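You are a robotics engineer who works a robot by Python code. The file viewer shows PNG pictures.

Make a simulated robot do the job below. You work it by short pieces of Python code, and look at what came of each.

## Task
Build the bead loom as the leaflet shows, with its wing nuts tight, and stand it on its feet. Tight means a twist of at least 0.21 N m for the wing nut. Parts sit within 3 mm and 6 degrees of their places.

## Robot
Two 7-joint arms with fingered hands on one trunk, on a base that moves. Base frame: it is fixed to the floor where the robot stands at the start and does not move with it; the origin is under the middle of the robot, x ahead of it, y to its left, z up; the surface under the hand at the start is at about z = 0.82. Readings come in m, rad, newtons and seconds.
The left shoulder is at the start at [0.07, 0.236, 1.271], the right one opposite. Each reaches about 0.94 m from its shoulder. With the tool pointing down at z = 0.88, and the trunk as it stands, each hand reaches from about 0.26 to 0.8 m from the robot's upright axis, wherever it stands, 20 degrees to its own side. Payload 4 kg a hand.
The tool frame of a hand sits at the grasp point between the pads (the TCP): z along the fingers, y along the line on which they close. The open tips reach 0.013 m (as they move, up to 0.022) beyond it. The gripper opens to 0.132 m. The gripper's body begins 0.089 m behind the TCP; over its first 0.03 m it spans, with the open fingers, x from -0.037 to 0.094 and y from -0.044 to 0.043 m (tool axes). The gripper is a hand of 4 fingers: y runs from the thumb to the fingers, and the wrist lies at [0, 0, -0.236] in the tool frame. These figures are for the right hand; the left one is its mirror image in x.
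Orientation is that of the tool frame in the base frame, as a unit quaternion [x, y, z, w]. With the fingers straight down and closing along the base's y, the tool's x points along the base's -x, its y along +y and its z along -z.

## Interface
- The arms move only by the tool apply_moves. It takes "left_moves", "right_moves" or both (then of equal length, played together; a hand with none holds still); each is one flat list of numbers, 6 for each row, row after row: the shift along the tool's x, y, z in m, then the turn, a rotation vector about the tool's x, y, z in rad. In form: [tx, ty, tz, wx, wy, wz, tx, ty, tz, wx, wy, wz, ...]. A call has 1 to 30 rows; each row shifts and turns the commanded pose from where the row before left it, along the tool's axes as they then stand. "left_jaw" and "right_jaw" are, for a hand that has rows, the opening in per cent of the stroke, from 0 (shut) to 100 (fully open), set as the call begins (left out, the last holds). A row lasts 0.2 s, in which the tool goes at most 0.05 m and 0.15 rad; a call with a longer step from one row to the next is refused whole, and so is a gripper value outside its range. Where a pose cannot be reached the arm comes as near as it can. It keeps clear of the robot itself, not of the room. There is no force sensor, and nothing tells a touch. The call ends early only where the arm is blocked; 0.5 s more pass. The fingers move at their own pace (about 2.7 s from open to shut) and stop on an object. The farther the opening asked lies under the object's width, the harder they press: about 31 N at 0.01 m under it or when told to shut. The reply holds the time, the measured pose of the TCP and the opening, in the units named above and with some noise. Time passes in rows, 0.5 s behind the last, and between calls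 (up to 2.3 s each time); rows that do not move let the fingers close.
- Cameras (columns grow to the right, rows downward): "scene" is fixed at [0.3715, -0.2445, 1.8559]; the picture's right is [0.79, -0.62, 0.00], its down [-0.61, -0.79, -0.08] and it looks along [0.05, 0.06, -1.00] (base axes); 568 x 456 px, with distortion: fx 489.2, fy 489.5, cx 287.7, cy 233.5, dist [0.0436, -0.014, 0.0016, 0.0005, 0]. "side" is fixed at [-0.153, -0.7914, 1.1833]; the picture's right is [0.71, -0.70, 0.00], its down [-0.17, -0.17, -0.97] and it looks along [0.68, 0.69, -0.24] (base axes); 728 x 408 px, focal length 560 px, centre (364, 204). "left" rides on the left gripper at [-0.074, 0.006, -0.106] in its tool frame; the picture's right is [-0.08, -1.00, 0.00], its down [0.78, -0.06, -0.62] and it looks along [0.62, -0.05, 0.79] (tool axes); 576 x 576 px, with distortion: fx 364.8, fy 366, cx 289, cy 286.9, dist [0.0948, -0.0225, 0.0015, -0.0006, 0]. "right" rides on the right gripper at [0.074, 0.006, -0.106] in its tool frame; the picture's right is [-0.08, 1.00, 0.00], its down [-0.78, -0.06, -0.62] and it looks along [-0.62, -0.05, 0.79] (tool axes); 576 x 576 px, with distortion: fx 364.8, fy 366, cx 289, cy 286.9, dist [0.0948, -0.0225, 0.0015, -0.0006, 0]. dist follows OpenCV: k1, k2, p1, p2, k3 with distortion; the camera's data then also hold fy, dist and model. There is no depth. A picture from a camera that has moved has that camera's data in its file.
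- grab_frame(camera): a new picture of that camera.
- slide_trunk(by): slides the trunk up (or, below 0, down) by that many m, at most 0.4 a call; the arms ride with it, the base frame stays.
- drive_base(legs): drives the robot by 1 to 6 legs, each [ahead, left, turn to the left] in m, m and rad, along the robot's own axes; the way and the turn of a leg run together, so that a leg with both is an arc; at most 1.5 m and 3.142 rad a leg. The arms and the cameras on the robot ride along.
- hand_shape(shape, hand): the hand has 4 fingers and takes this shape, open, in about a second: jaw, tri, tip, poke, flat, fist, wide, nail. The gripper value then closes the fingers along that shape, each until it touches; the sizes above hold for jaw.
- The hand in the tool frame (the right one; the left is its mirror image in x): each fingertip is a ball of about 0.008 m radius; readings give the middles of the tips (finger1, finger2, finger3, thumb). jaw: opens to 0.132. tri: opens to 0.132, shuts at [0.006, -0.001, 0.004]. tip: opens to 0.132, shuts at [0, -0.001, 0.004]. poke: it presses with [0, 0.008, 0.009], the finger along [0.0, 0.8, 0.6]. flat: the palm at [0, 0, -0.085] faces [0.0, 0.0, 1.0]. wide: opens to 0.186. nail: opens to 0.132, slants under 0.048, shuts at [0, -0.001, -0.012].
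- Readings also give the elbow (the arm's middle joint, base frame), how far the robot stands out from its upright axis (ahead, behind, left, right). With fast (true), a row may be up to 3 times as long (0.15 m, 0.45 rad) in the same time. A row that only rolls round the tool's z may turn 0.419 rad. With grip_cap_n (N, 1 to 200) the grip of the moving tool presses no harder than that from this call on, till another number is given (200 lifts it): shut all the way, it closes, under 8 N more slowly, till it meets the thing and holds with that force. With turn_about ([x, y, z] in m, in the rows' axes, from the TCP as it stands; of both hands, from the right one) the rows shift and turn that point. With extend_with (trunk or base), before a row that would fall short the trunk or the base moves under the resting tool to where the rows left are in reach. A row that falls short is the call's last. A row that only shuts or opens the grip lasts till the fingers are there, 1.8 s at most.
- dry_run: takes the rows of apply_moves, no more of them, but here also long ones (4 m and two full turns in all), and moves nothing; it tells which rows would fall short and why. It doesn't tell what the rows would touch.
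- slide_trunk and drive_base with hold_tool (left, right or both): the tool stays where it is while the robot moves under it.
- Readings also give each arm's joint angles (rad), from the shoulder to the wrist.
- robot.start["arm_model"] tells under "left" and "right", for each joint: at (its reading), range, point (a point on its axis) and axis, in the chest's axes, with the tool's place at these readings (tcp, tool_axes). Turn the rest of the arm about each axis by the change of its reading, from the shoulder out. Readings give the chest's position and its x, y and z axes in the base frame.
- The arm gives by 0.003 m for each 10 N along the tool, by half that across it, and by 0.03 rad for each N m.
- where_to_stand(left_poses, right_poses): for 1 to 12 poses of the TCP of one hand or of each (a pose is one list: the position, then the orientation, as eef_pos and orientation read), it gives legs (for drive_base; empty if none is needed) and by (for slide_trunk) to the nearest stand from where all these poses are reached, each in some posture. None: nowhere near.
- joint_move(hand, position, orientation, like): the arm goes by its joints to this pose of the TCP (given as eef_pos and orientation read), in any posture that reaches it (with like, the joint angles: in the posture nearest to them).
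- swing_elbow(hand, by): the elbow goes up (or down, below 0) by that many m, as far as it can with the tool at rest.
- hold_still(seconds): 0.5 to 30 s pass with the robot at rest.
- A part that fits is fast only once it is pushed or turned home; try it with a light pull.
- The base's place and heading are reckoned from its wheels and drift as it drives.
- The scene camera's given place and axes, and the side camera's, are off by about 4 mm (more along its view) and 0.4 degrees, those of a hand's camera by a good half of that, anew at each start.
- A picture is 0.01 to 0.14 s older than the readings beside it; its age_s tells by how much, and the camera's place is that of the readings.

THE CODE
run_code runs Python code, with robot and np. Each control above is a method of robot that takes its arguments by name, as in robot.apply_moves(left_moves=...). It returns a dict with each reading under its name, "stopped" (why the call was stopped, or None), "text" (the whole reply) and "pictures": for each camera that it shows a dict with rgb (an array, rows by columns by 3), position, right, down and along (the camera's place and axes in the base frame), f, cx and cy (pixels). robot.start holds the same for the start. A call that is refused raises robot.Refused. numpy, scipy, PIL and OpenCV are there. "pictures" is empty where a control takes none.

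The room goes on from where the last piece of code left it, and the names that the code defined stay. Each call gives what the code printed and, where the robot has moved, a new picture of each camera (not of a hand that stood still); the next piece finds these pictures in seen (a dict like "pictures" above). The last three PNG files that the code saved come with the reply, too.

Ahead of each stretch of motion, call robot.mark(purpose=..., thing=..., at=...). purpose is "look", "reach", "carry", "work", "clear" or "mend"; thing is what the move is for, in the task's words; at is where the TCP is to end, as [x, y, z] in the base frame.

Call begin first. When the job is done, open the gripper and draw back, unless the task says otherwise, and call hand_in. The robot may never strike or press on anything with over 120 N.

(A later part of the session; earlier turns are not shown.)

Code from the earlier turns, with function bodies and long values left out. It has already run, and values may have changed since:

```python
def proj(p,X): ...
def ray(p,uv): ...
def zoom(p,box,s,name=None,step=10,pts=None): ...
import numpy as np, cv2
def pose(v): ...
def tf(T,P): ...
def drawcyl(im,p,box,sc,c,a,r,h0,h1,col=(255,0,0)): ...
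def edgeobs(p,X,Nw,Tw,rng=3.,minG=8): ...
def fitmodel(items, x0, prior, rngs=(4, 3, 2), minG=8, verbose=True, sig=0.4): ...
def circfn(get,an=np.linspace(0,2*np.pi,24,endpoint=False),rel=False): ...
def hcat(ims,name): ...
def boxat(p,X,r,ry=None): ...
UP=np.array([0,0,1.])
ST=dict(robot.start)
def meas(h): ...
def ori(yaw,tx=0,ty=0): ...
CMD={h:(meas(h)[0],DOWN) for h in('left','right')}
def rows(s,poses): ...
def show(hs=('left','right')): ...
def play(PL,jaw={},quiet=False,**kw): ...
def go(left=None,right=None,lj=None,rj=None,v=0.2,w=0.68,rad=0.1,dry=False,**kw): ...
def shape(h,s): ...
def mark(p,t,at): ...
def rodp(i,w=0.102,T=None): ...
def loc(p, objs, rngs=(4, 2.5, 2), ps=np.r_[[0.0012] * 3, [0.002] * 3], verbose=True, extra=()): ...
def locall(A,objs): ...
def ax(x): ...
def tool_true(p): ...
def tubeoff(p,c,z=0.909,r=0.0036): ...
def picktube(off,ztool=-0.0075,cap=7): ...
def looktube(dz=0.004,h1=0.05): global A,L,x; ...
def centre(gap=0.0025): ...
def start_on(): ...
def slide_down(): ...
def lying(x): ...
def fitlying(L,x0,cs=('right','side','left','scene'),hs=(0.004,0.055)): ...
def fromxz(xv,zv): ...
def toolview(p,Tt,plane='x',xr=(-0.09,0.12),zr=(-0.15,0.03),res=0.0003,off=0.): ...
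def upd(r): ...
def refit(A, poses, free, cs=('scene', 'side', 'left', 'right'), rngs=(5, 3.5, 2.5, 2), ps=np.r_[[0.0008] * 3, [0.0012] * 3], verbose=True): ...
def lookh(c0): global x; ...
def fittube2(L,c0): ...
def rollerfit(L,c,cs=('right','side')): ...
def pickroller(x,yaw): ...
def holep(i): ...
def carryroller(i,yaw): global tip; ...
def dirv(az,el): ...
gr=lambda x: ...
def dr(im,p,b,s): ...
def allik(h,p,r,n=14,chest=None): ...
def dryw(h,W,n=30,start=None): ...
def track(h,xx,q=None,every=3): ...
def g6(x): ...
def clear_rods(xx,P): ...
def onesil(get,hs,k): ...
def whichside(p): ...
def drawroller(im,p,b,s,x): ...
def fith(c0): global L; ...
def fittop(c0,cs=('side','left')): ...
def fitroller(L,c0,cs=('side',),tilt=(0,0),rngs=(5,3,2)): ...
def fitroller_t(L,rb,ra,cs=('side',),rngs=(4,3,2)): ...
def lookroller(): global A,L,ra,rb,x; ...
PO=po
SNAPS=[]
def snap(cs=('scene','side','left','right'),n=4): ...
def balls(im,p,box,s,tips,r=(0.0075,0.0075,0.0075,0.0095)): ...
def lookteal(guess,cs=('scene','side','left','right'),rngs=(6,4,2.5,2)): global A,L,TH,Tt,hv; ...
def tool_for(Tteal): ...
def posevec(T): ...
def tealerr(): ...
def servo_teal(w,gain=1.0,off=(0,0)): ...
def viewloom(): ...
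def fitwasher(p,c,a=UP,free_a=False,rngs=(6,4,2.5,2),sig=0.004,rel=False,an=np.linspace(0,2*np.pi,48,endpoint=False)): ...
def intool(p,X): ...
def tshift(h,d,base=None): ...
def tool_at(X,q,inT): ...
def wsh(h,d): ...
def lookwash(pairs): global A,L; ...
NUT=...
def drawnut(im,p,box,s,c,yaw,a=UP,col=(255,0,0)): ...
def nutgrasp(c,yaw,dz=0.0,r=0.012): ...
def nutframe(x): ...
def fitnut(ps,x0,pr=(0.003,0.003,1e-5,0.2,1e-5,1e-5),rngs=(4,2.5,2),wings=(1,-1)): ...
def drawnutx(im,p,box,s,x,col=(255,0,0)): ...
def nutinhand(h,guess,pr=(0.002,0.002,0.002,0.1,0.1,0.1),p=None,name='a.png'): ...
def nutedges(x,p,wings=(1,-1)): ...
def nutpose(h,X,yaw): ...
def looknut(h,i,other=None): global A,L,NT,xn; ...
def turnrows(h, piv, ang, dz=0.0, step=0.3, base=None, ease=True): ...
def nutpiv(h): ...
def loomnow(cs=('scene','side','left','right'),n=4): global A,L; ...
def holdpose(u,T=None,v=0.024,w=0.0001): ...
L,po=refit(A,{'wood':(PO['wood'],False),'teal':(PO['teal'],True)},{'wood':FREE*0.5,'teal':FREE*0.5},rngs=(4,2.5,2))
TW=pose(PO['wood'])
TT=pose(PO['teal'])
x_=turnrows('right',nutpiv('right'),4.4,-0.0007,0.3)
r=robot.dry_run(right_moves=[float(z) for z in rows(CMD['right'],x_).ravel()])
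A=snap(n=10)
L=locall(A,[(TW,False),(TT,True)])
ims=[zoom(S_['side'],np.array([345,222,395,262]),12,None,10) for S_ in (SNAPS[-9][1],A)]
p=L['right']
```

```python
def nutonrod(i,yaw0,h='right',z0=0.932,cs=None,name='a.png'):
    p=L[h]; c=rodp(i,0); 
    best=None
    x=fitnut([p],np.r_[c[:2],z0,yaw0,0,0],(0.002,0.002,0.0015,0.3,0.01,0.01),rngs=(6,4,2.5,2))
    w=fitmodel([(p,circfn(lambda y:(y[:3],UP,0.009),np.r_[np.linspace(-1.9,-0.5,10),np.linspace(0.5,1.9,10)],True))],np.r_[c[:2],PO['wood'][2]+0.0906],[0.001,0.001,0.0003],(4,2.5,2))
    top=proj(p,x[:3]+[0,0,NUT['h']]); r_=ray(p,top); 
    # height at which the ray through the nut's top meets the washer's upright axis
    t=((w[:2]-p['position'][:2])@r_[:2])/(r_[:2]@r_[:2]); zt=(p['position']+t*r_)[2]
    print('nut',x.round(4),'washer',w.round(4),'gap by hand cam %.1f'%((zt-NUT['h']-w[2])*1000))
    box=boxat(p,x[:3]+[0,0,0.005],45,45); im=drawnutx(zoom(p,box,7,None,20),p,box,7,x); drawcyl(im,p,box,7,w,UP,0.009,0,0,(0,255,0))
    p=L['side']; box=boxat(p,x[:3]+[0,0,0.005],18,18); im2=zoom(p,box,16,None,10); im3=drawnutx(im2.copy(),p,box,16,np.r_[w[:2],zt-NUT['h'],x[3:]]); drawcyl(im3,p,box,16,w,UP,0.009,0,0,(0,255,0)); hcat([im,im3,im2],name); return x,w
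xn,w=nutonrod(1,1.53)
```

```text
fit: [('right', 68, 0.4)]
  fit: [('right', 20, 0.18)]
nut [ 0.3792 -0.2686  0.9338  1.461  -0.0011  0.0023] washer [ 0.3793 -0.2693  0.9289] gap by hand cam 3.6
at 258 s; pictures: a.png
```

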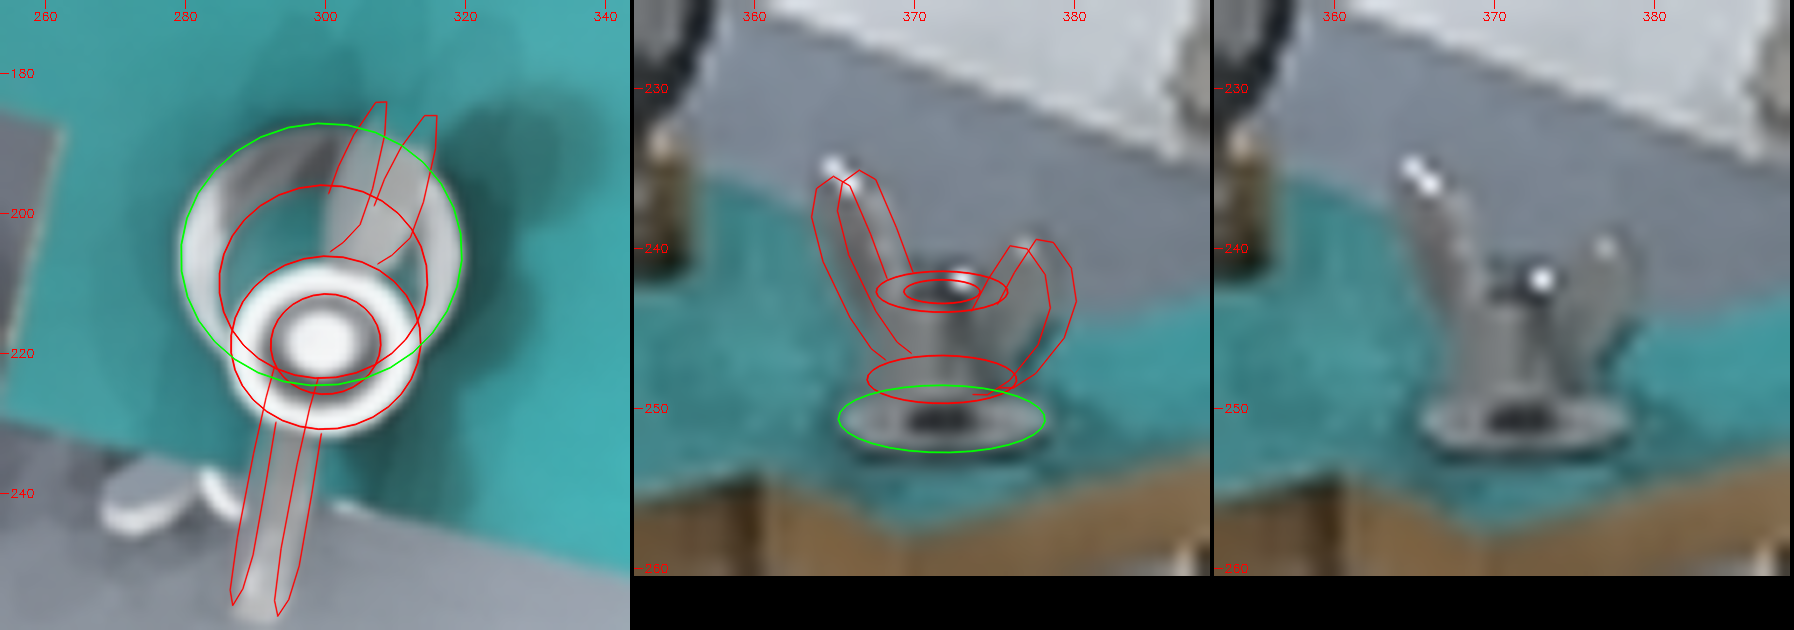

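```python
def bias(h):
    return tool_true(L[h])[:3,3]-CMD[h][0]
def spin(h,p1,yaw0,yaw1,step=0.4,zmid=None):
    # roll from yaw0 to yaw1 with the tool upright while going to p1
    n=max(1,int(np.ceil(abs(yaw1-yaw0)/step))); w=np.ones(n+1 if n>=4 else n)
    if n>=4: w[0]=w[-1]=0.5
    f=np.cumsum(w)/w.sum(); p0=CMD[h][0]
    return [(p0+(np.array(p1)-p0)*k,ori(yaw0+(yaw1-yaw0)*k)) for k in f]
b=bias('right'); print('bias',b); axis=np.array([0.3793,-0.269])
YAW={'right':4.1}
pg=np.r_[axis,0.9475]-b
x_=spin('right',pg+[0,0,0.022],-1.33,4.1); x_+=[(pg+[0,0,z],ori(4.1)) for z in(0.014,0.005,0)]
r=robot.dry_run(right_moves=[float(z) for z in rows(CMD['right'],x_).ravel()]); print(r['text'])
mark('reach','wing nut',pg)
if 'every row' in r['text']:
    play({'right':x_},{'right':0.012},fast=True,grip_cap_n=30)
    loomnow(); Tr=tool_true(L['right']); print('true tool',Tr[:3,3].round(4),'rod',rodp(1,0.1).round(4)); print(np.array(ST['right_fingertips']))
    p=L['right']; zoom(p,boxat(p,rodp(1,0.1),70,60),6,'a.png',20)
    zoom(A['side'],np.array([345,222,395,262]),16,'b.png',10);
```

```text
bias [-0.0021 -0.0002  0.0002]
every row is in reach
right fingertips at the last pose, as now bent (base frame): [[0.454, -0.292, 0.942], [0.433, -0.306, 0.939], [0.427, -0.33, 0.942], [0.325, -0.23, 0.941]]
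t 262.1 rows 18
right pos [ 0.3791 -0.2691  0.9467] err mm [-2.3 -0.3 -0.6] rot err mrad [ 6.2  5.5 -2.5] open 0.0119 j [ 2.07  0.98 -2.22  2.35 -1.22  0.04 -2.81]
  [('scene', 'teal', 61, 0.06), ('side', 'wood', 104, 0.07), ('side', 'teal', 60, 0.16), ('left', 'wood', 7, 0.06), ('left', 'teal', 131, 0.1), ('right', 'wood', 20, 0.17), ('right', 'teal', 50, 0.09)]
   wood [ 0.3756 -0.1461  0.8382 -0.     -0.     -1.6877] moved [ 0.1 -0.  -0.  -0.  -0.   0.4]
   teal [ 0.3758 -0.146   0.9268  0.0117 -0.0009 -1.6859] moved [-0.1 -0.2 -0.1  0.9  0.6  0.3]
true tool [ 0.38   -0.2693  0.9471] rod [ 0.3792 -0.2694  0.9382]
[[ 0.0229  0.0126  0.0053]
 [ 0.0004  0.0141  0.0052]
 [-0.0229  0.0137  0.0049]
 [ 0.0007 -0.016   0.0043]]
at 262 s; pictures: scene, right, side, a.png, b.png
```

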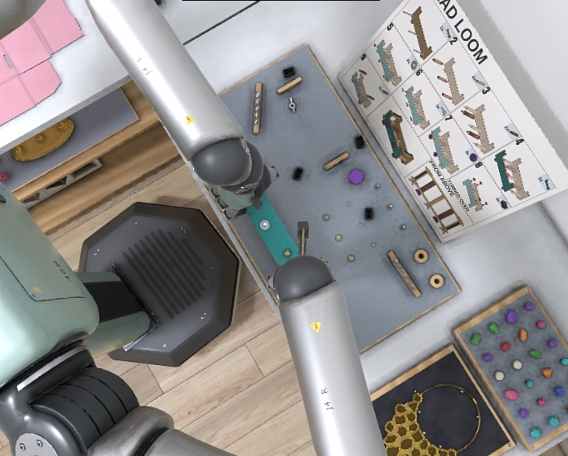

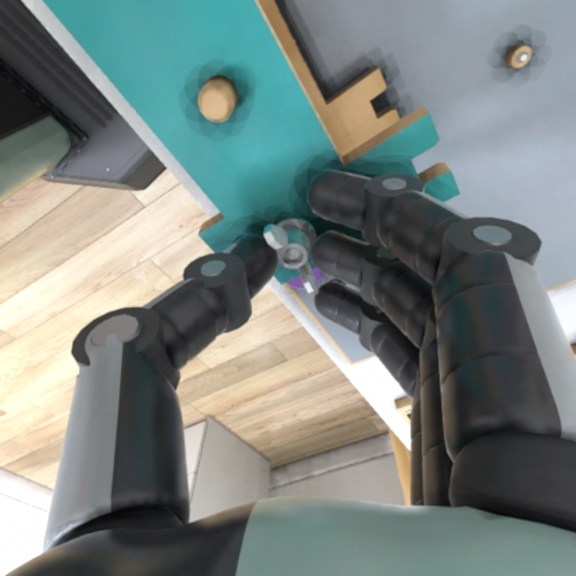

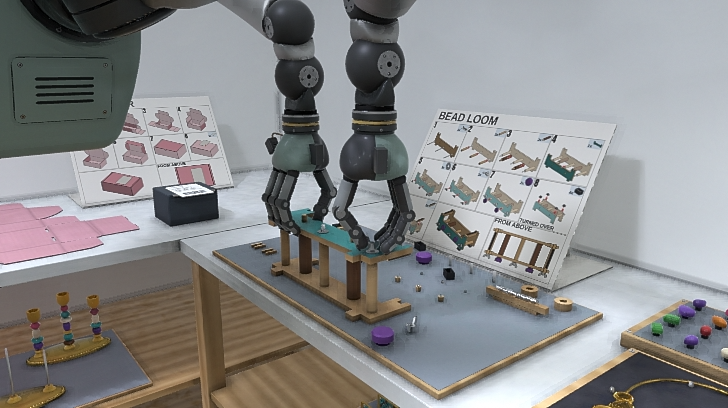

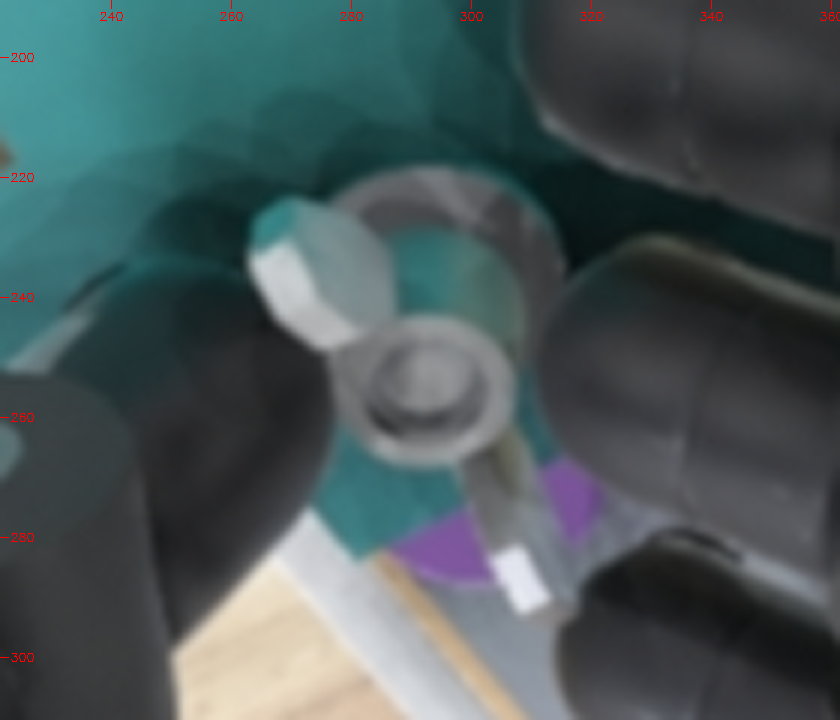

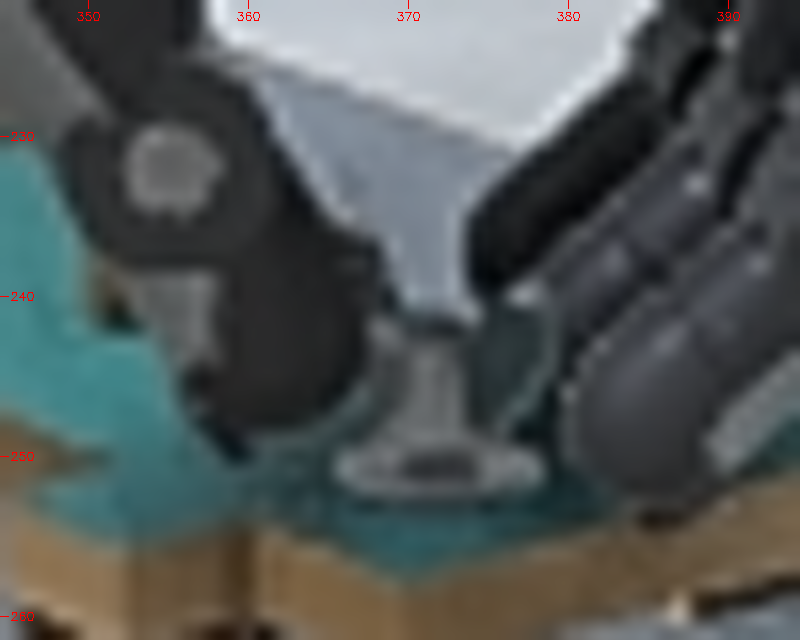

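```python
def roll(h,ang,dz=0.,step=0.4,**kw):
    x_=spin(h,CMD[h][0]+[0,0,dz],YAW[h],YAW[h]-ang,step); YAW[h]-=ang
    return play({h:x_},fast=(dz!=0),**kw)
def wingangle(h,i,name='a.png',guess=0.75):
    global A,L
    loomnow(); p=L[h]; T=tool_true(p); c=rodp(i,0); beta=np.arctan2(T[1,1],T[0,1])
    best=[]
    for g in guess+np.array([-0.3,0,0.3]):
        x=fitmodel([(p,lambda x,p:nutedges(x,p))],np.r_[c[:2],ZN[i],beta-g,0,0],(0.001,0.001,0.001,0.3,0.005,0.005),(5,3,2),verbose=False)
        X,N,Tn=nutedges(x,p); e,n,gd=edgeobs(p,X,N,Tn,1.5); best.append((int((gd&(np.abs(((proj(p,X)-e)*n).sum(1))<0.8)).sum()),x))
    k,x=max(best,key=lambda z:z[0]); print('nut',x.round(4),'n',k,'wing behind y axis by %.2f'%(beta-x[3]),'in tool',tf(np.linalg.inv(T),x[:3]).round(4)); print(np.array(ST[h+'_fingertips'])[[1,3]].ravel())
    box=boxat(p,x[:3]+[0,0,0.008],55,50); im=zoom(p,box,5,None,20); s_=L['side']; im2=zoom(s_,boxat(s_,x[:3]+[0,0,0.005],18,18),14,None,10); hcat([drawnutx(im.copy(),p,box,5,x),im,im2],name); return x
ZN={-1:0.933,0:0.933,1:0.933}
j0=ST['right_joint angles'][6]; print(j0)
mark('work','wing nut',CMD['right'][0])
roll('right',1.2); print(ST['right_joint angles'][6]-j0); xn=wingangle('right',1)
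```

```text
-2.813
t 263.6 rows 5
right pos [ 0.3795 -0.2684  0.9465] err mm [-1.9  0.4 -0.8] rot err mrad [ 4.9  7.5 -7.1] open 0.0118 j [ 2.03  1.   -2.18  2.34 -1.24  0.03 -1.62]
1.195
  [('scene', 'teal', 53, 0.05), ('side', 'wood', 106, 0.08), ('side', 'teal', 69, 0.16), ('left', 'wood', 8, 0.24), ('left', 'teal', 130, 0.1), ('right', 'wood', 36, 0.08), ('right', 'teal', 68, 0.14)]
   wood [ 0.3764 -0.1467  0.8382 -0.     -0.     -1.6791] moved [ 0.9 -0.5 -0.  -0.  -0.   8.6]
   teal [ 0.3763 -0.1462  0.9268  0.0156 -0.0013 -1.678 ] moved [ 0.5 -0.2  0.   3.9 -0.4  7.9]
nut [ 0.3809 -0.2702  0.9331 -2.5455  0.0005  0.0014] n 39 wing behind y axis by 0.73 in tool [-0.0009 -0.0003  0.0144]
[ 0.0004  0.0141  0.0052  0.0007 -0.016   0.0043]
at 265 s; pictures: scene, right, side, a.png
```

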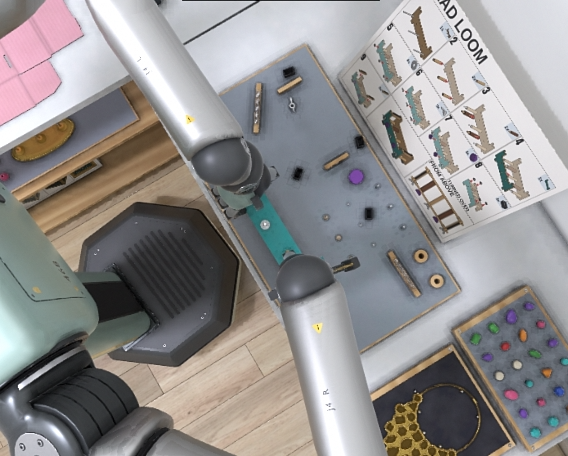

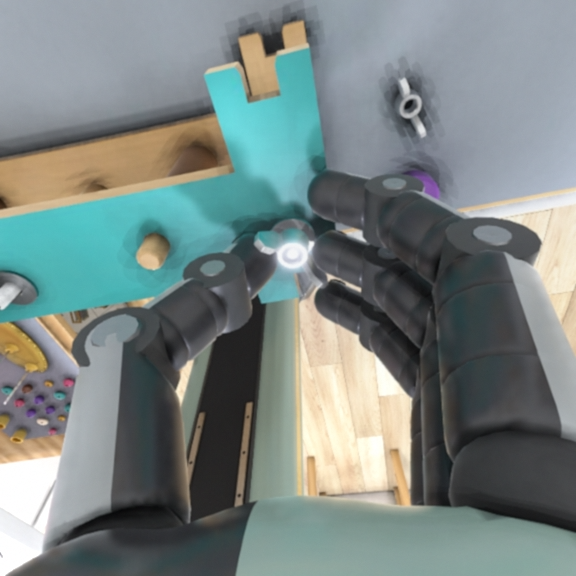

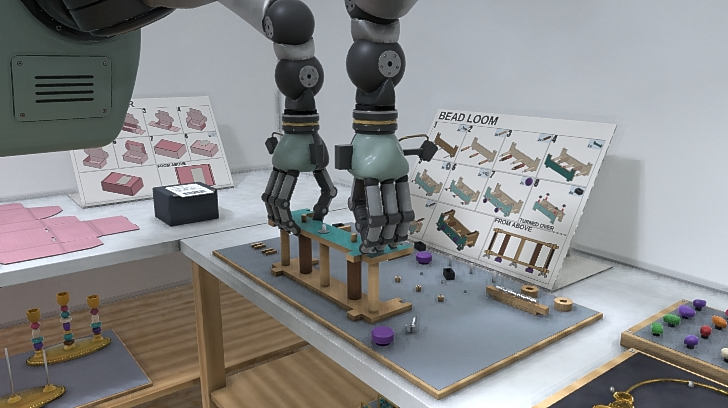

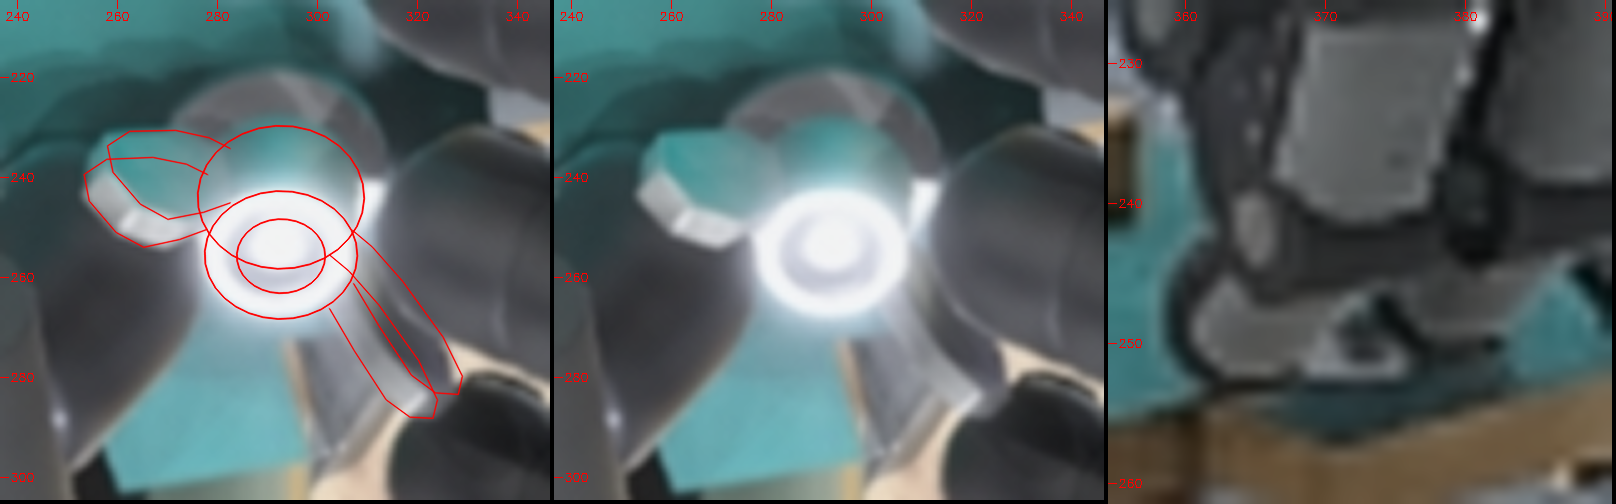

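```python
j0=ST['right_joint angles'][6]; roll('right',2.2); print(ST['right_joint angles'][6]-j0); xn=wingangle('right',1)
```

```text
t 267.7 rows 7
right pos [ 0.3794 -0.268   0.9461] err mm [-2.   0.8 -1.2] rot err mrad [ 3.6  7.7 -4. ] open 0.0128 j [ 1.98  1.01 -2.11  2.34 -1.29  0.03  0.58]
2.199
  [('scene', 'teal', 52, 0.03), ('side', 'wood', 102, 0.07), ('side', 'teal', 58, 0.12), ('left', 'wood', 8, 0.07), ('left', 'teal', 126, 0.12), ('right', 'wood', 10, 0.2), ('right', 'teal', 26, 0.05)]
   wood [ 0.3761 -0.1467  0.8382 -0.     -0.     -1.6813] moved [-0.4 -0.1 -0.  -0.  -0.  -2.3]
   teal [ 0.3761 -0.1458  0.9267  0.0131 -0.0012 -1.6831] moved [-0.2  0.3 -0.1 -2.5  0.1 -5.1]
nut [ 0.3799 -0.2707  0.9339  1.6208 -0.0028  0.0006] n 45 wing behind y axis by 0.65 in tool [-0.0001 -0.0006  0.0145]
[ 0.0004  0.0141  0.0052  0.     -0.0157  0.0017]
at 268 s; pictures: scene, right, side, a.png
```

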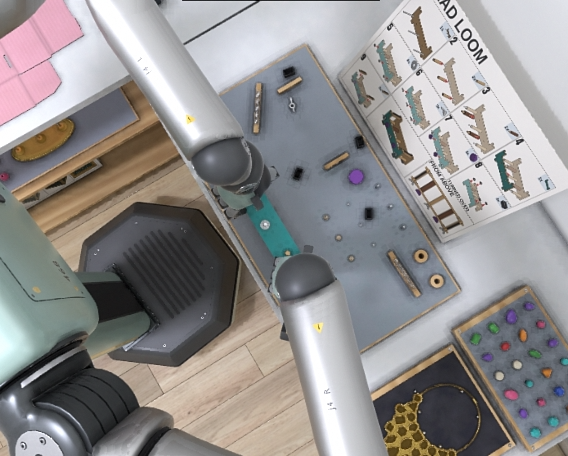

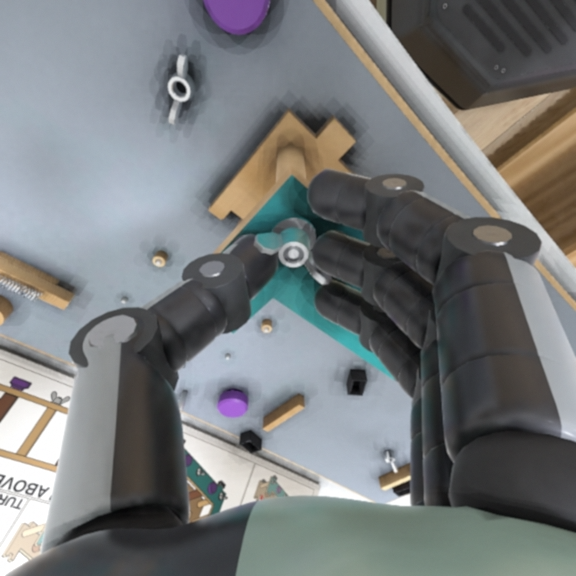

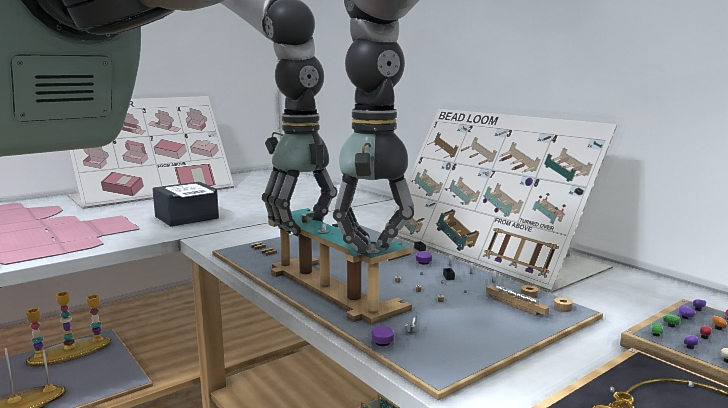

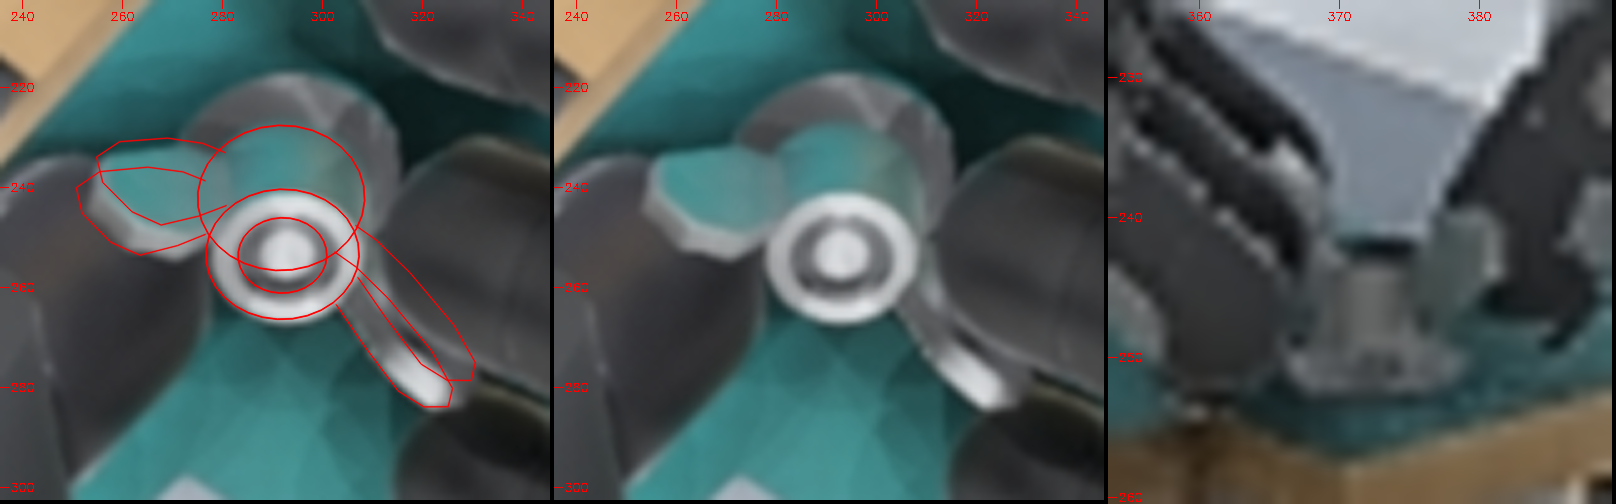

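```python
j0=ST['right_joint angles'][6]; roll('right',2.2,-0.0015); print(ST['right_joint angles'][6]-j0); ZN[1]=0.932; xn=wingangle('right',1,guess=0.65)
```

```text
t 269.6 rows 7
right pos [ 0.3805 -0.2686  0.9466] err mm [-0.9  0.2  0.8] rot err mrad [ 5.6  3.  -4.3] open 0.0123 j [ 1.92  1.03 -2.04  2.34 -1.33  0.01  2.77]
2.192
  [('scene', 'teal', 46, 0.05), ('side', 'wood', 102, 0.08), ('side', 'teal', 64, 0.11), ('left', 'wood', 8, 0.06), ('left', 'teal', 129, 0.11), ('right', 'wood', 9, 0.08), ('right', 'teal', 32, 0.14)]
   wood [ 0.376  -0.1468  0.8382 -0.     -0.     -1.6807] moved [-0.1 -0.1  0.   0.  -0.   0.6]
   teal [ 0.376  -0.1462  0.9268  0.0135 -0.0008 -1.6818] moved [-0.1 -0.4  0.   0.4  0.3  1.3]
nut [ 0.3803 -0.2694  0.9334 -0.5746  0.0031 -0.0013] n 41 wing behind y axis by 0.64 in tool [0.0003 0.0002 0.0133]
[-0.0006  0.0149  0.0068  0.     -0.0157  0.0017]
at 270 s; pictures: scene, right, side, a.png
```

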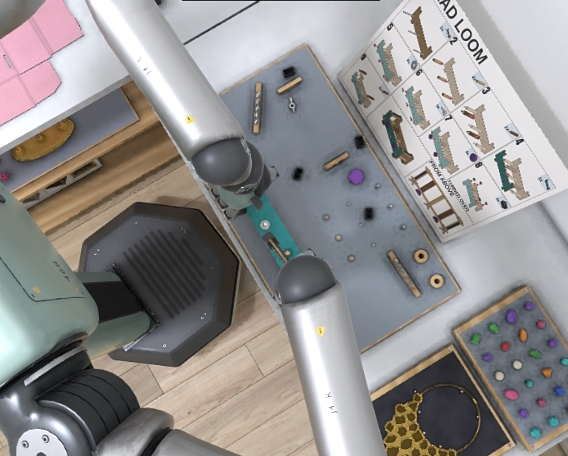

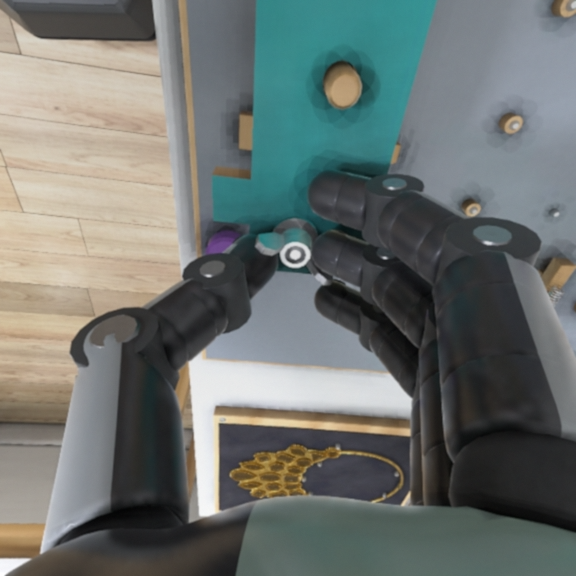

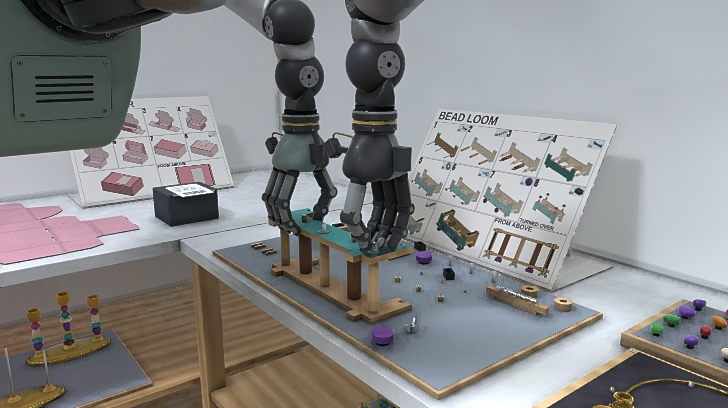

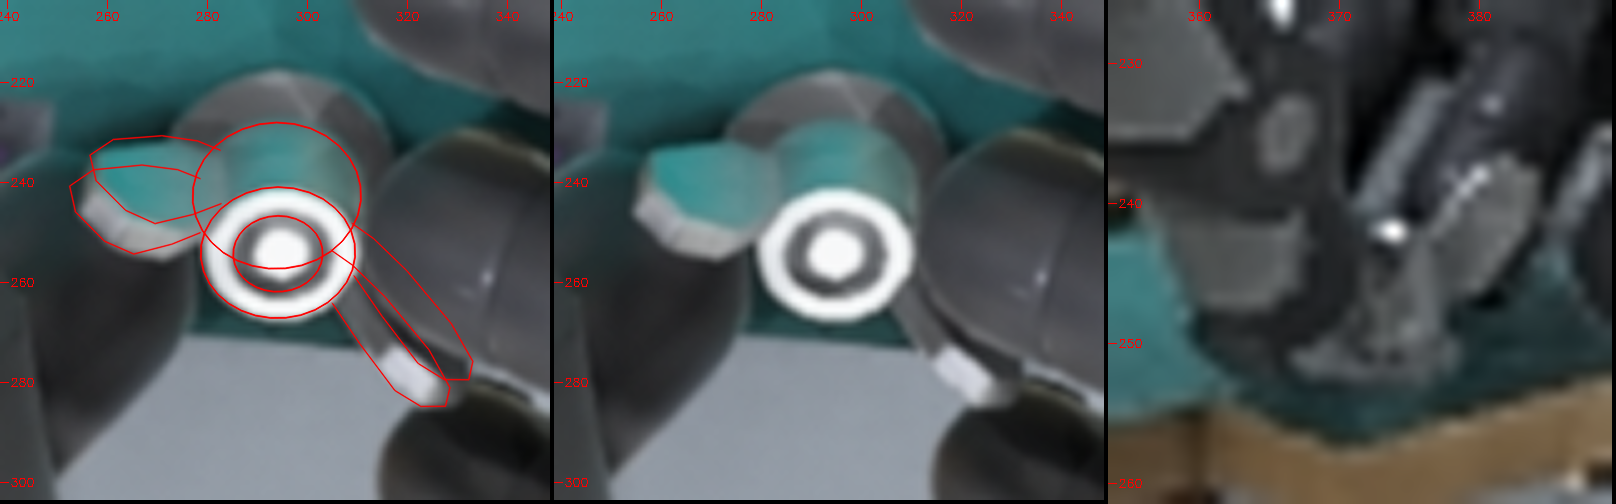

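```python
def windback(h,ang,lift=0.021,down=True,dz=0.):
    p0=CMD[h][0]; y0=YAW[h]; y1=y0+ang; YAW[h]=y1
    x_=[(p0+[0,0,0.002],ori(y0+0.12)),(p0+[0,0,0.012],ori(y0+0.25)),(p0+[0,0,lift],ori(y0+0.5))]
    n=int(np.ceil((ang-0.5-0.2)/0.44)); x_+=[(p0+[0,0,lift],ori(y0+0.5+(ang-0.7)*(k+1)/n)) for k in range(n)]
    x_+=[(p0+[0,0,lift-0.003],ori(y1))]
    if down: x_+=[(p0+[0,0,0.008+dz],ori(y1)),(p0+[0,0,dz],ori(y1))]
    return x_
Z0=CMD['right'][0].copy()
play({'right':windback('right',3.65,down=False)},fast=True)
loomnow(n=8); xn,w=nutonrod(1,-0.57,z0=0.932)
```

```text
t 272.4 rows 11
right pos [ 0.3798 -0.2686  0.965 ] err mm [-1.6  0.2  1.2] rot err mrad [ 4.6  4.3 -1. ] open 0.0125 j [ 2.09  1.   -2.18  2.37 -1.26  0.09 -0.85]
  [('scene', 'teal', 56, 0.04), ('side', 'wood', 104, 0.07), ('side', 'teal', 84, 0.14), ('left', 'wood', 8, 0.05), ('left', 'teal', 132, 0.11), ('right', 'wood', 17, 0.08), ('right', 'teal', 66, 0.07)]
   wood [ 0.376  -0.1468  0.8382 -0.     -0.     -1.6805] moved [ 0.   0.  -0.  -0.  -0.   0.2]
   teal [ 0.376  -0.1459  0.9268  0.0139 -0.001  -1.6828] moved [ 0.   0.3  0.   0.4 -0.1 -1. ]
  fit: [('right', 66, 0.37)]
  fit: [('right', 20, 0.39)]
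nut [ 0.3813 -0.2707  0.9334 -0.5665  0.0001  0.0072] washer [ 0.3805 -0.2698  0.9288] gap by hand cam 2.4
at 272 s; pictures: scene, right, side, a.png
```

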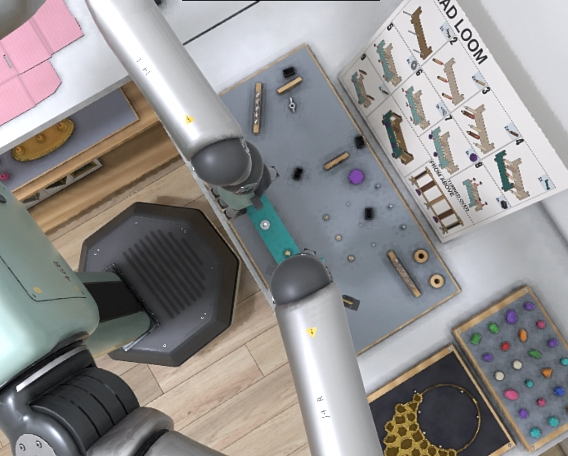

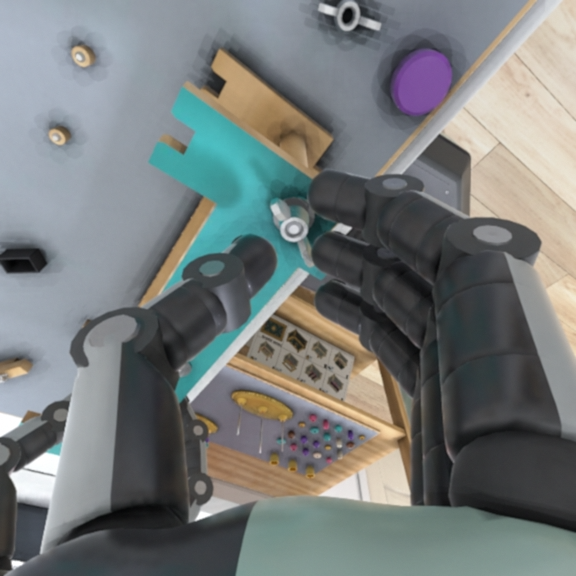

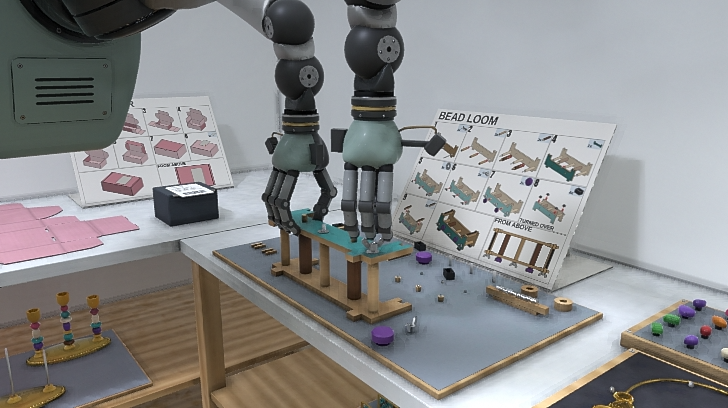

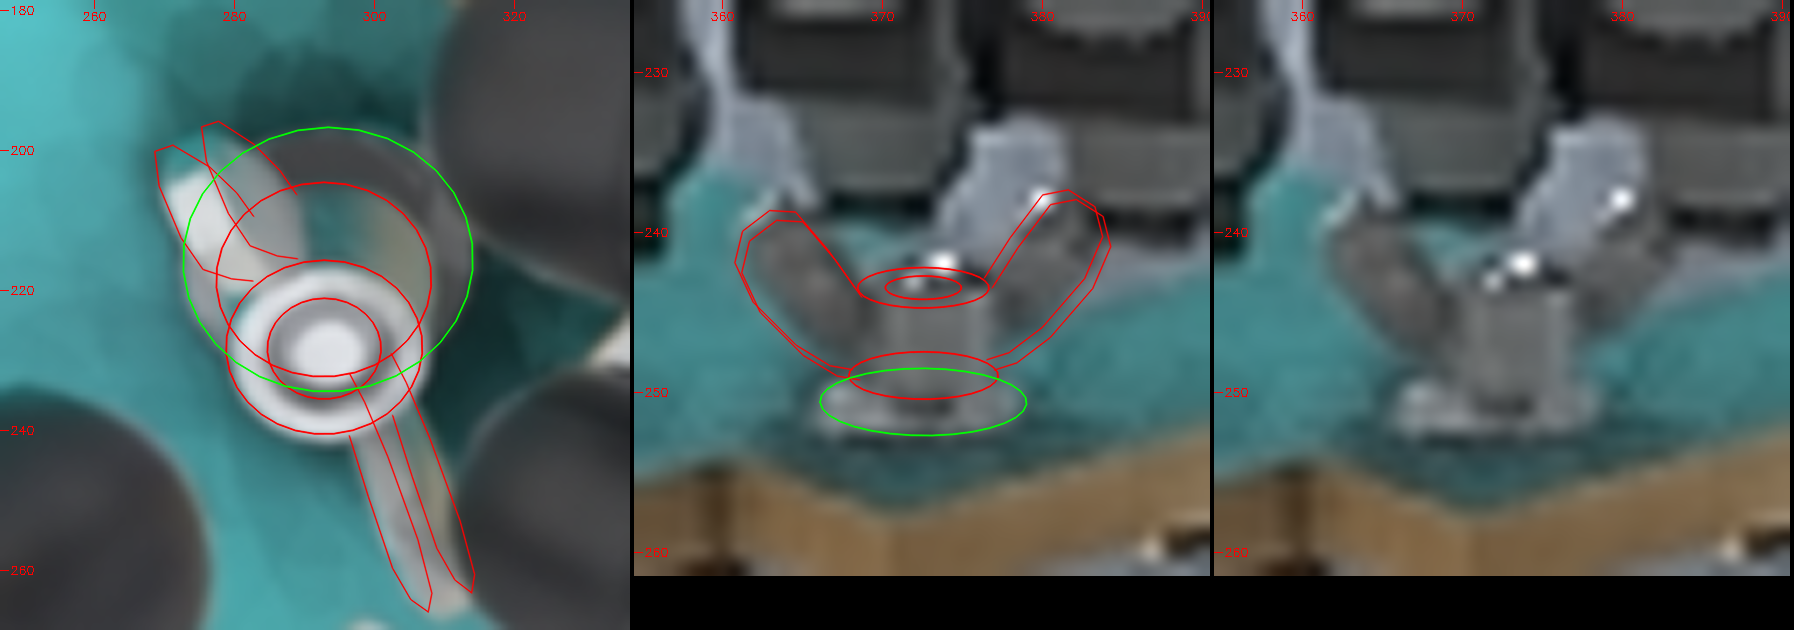

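```python
def setdown(h,p): return [(p+[0,0,0.008],CMD[h][1]),(p.copy(),CMD[h][1])]
def fwd(h,ang,base=None,yaw=None,step=0.43):
    p=CMD[h][0] if base is None else base; y0=YAW[h]; YAW[h]=y0-ang
    n=int(np.ceil(ang/step)); w=np.ones(n+1 if n>=4 else n)
    if n>=4: w[0]=w[-1]=0.5
    return [(p.copy(),ori(y0-ang*k)) for k in np.cumsum(w)/w.sum()]
def lag(h,i,guess=0.62):
    p=loc(snap((h,),4)[h],[(TW,False),(TT,True)],verbose=False); T=tool_true(p); beta=np.arctan2(T[1,1],T[0,1]); c=tf(T,[0,0,0.0142]); best=[]
    for g in guess+np.array([-0.4,-0.2,0,0.2]):
        x=fitmodel([(p,lambda x,p:nutedges(x,p))],np.r_[c,beta-g,0,0],(0.001,0.001,0.0005,0.3,0.005,0.005),(5,3,2),verbose=False)
        X,N,Tn=nutedges(x,p); e,n,gd=edgeobs(p,X,N,Tn,1.5); best.append((int((gd&(np.abs(((proj(p,X)-e)*n).sum(1))<0.8)).sum()),x))
    k,x=max(best,key=lambda z:z[0]); o='left' if h=='right' else 'right'
    er=lambda h:round((meas(h)[1]*CMD[h][1].inv()).as_rotvec()[2]*1000,1)
    print('  t',ST['t'],'lag angle %.2f'%(beta-x[3]),'n',k,'in tool',tf(np.linalg.inv(T),x[:3]).round(4),'yaw err',er(h),'other',er(o),'j7',ST[h+'_joint angles'][6],np.array(ST[h+'_fingertips'])[[1,3]].ravel())
    box=boxat(p,x[:3]+[0,0,0.008],50,45); return beta-x[3],drawnutx(zoom(p,box,4,None,20),p,box,4,x)
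mark('work','wing nut',Z0); ims=[]
Z0=Z0+[0,-0.0005,-0.0007]
play({'right':setdown('right',Z0)+fwd('right',3.65,Z0)},fast=True,quiet=True); a,im=lag('right',1); ims.append(im)
for k in range(2):
    if a<0.5: break
    x_=windback('right',3.65,dz=-0.0005); Z0=x_[-1][0]
    play({'right':x_+fwd('right',3.65,Z0)},fast=True,quiet=True); a,im=lag('right',1); ims.append(im)
hcat(ims,'a.png'); zoom(snap(('side',),8)['side'],np.array([350,225,395,262]),16,'b.png',10); show()
```

```text
t 275.3 lag angle 0.66 n 41 in tool [0.0001 0.0003 0.0134] yaw err -4.3 other -0.1 j7 2.773 [-0.0007  0.014   0.0054 -0.0006 -0.0156  0.0038]
  t 280.3 lag angle 0.66 n 42 in tool [-0.0002  0.0008  0.0135] yaw err -4.3 other -0.1 j7 2.773 [ 0.0004  0.0152  0.006   0.0003 -0.0149  0.0027]
  t 285.3 lag angle 0.66 n 43 in tool [-0.0005  0.0005  0.0138] yaw err 2.7 other -0.1 j7 2.772 [ 0.0003  0.0135  0.0061  0.0001 -0.0162  0.0044]
left pos [ 0.4078 -0.0792  0.9284] err mm [-2.   2.1  1.9] rot err mrad [ 1.   4.4 -0.1] open 0.0366 j [ 1.83 -0.06 -1.93  1.78 -1.15  0.17  0.14]
right pos [ 0.3806 -0.2688  0.9448] err mm [-0.8  0.5  0.7] rot err mrad [4.  7.2 2.7] open 0.0112 j [ 1.93  1.02 -2.05  2.34 -1.32  0.02  2.77]
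at 285 s; pictures: scene, right, side, a.png, b.png
```

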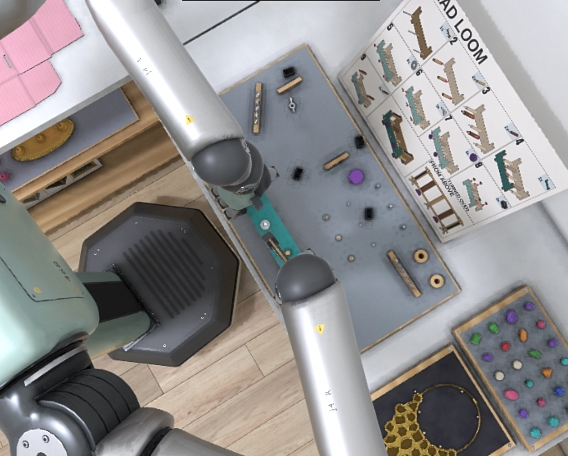

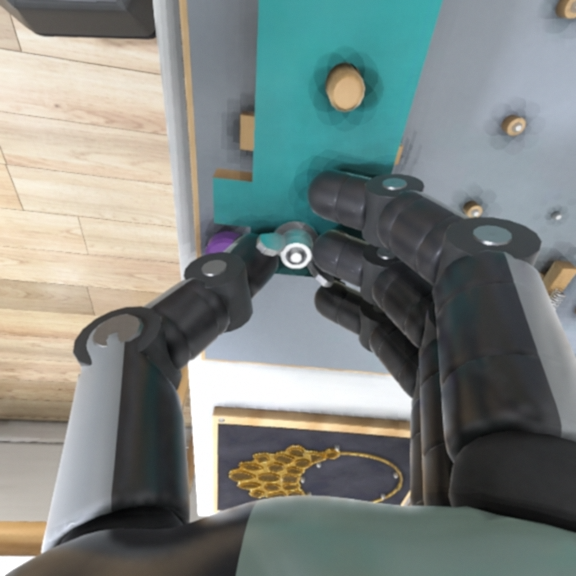

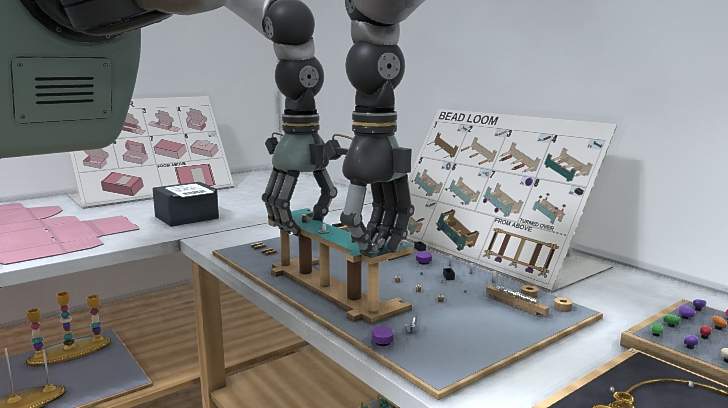

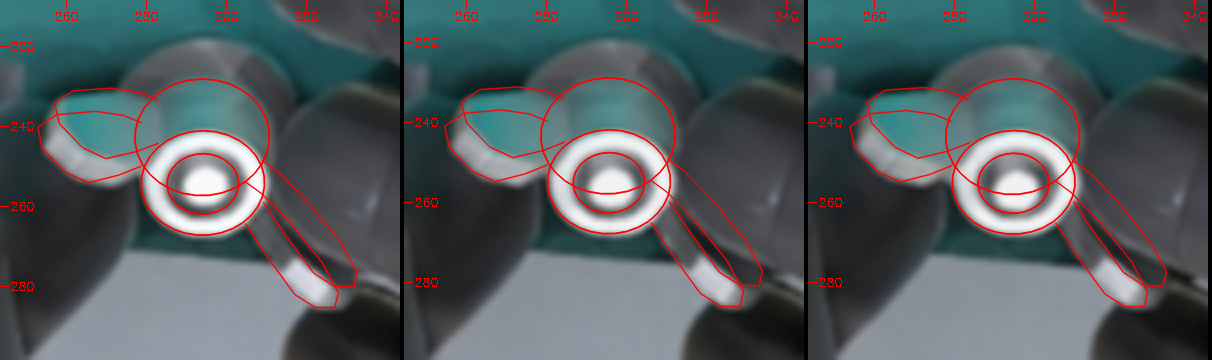

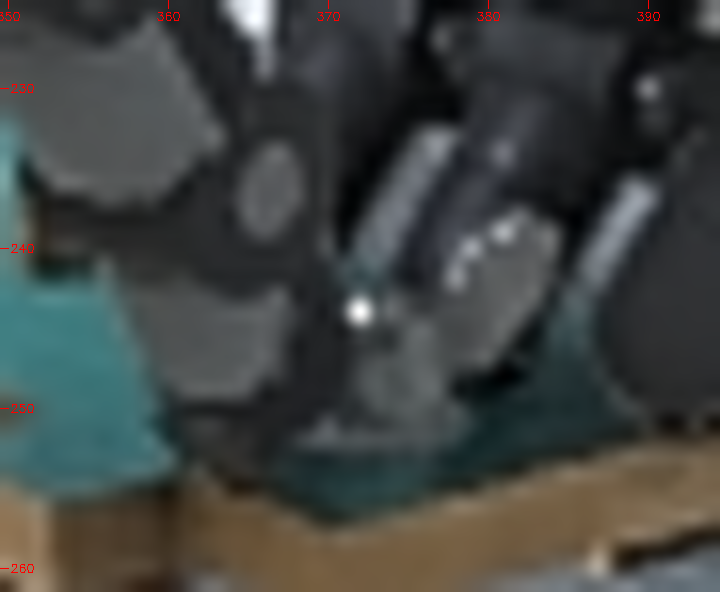

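```python
Z0=CMD['right'][0].copy()
play({'right':windback('right',3.65,down=False)},fast=True)
loomnow(n=8); xn,w=nutonrod(1,-0.59,z0=0.9305)
S_=[s for s in SNAPS if abs(s[0]-272.4)<0.1][-1][1]
hcat([zoom(q['side'],np.array([356,232,390,258]),20,None,5) for q in(S_,A)],'b.png')
```

```text
t 287.9 rows 11
right pos [ 0.3803 -0.2696  0.9641] err mm [-1.1 -0.3  2. ] rot err mrad [2.9 5.3 3.4] open 0.0133 j [ 2.09  1.   -2.18  2.36 -1.27  0.08 -0.86]
  [('scene', 'teal', 56, 0.05), ('side', 'wood', 106, 0.09), ('side', 'teal', 84, 0.15), ('left', 'wood', 8, 0.1), ('left', 'teal', 134, 0.11), ('right', 'wood', 22, 0.09), ('right', 'teal', 68, 0.08)]
   wood [ 0.3762 -0.1467  0.8382 -0.     -0.     -1.6786] moved [ 0.2  0.2 -0.  -0.  -0.   1.9]
   teal [ 0.3763 -0.146   0.9268  0.0134 -0.0011 -1.6803] moved [ 0.3 -0.   0.  -0.5 -0.1  2.5]
  fit: [('right', 67, 0.45)]
  fit: [('right', 20, 0.17)]
nut [ 0.3813 -0.2703  0.9314 -0.585   0.0055  0.0088] washer [ 0.3809 -0.2704  0.9288] gap by hand cam 2.3
at 288 s; pictures: scene, right, side, a.png, b.png
```

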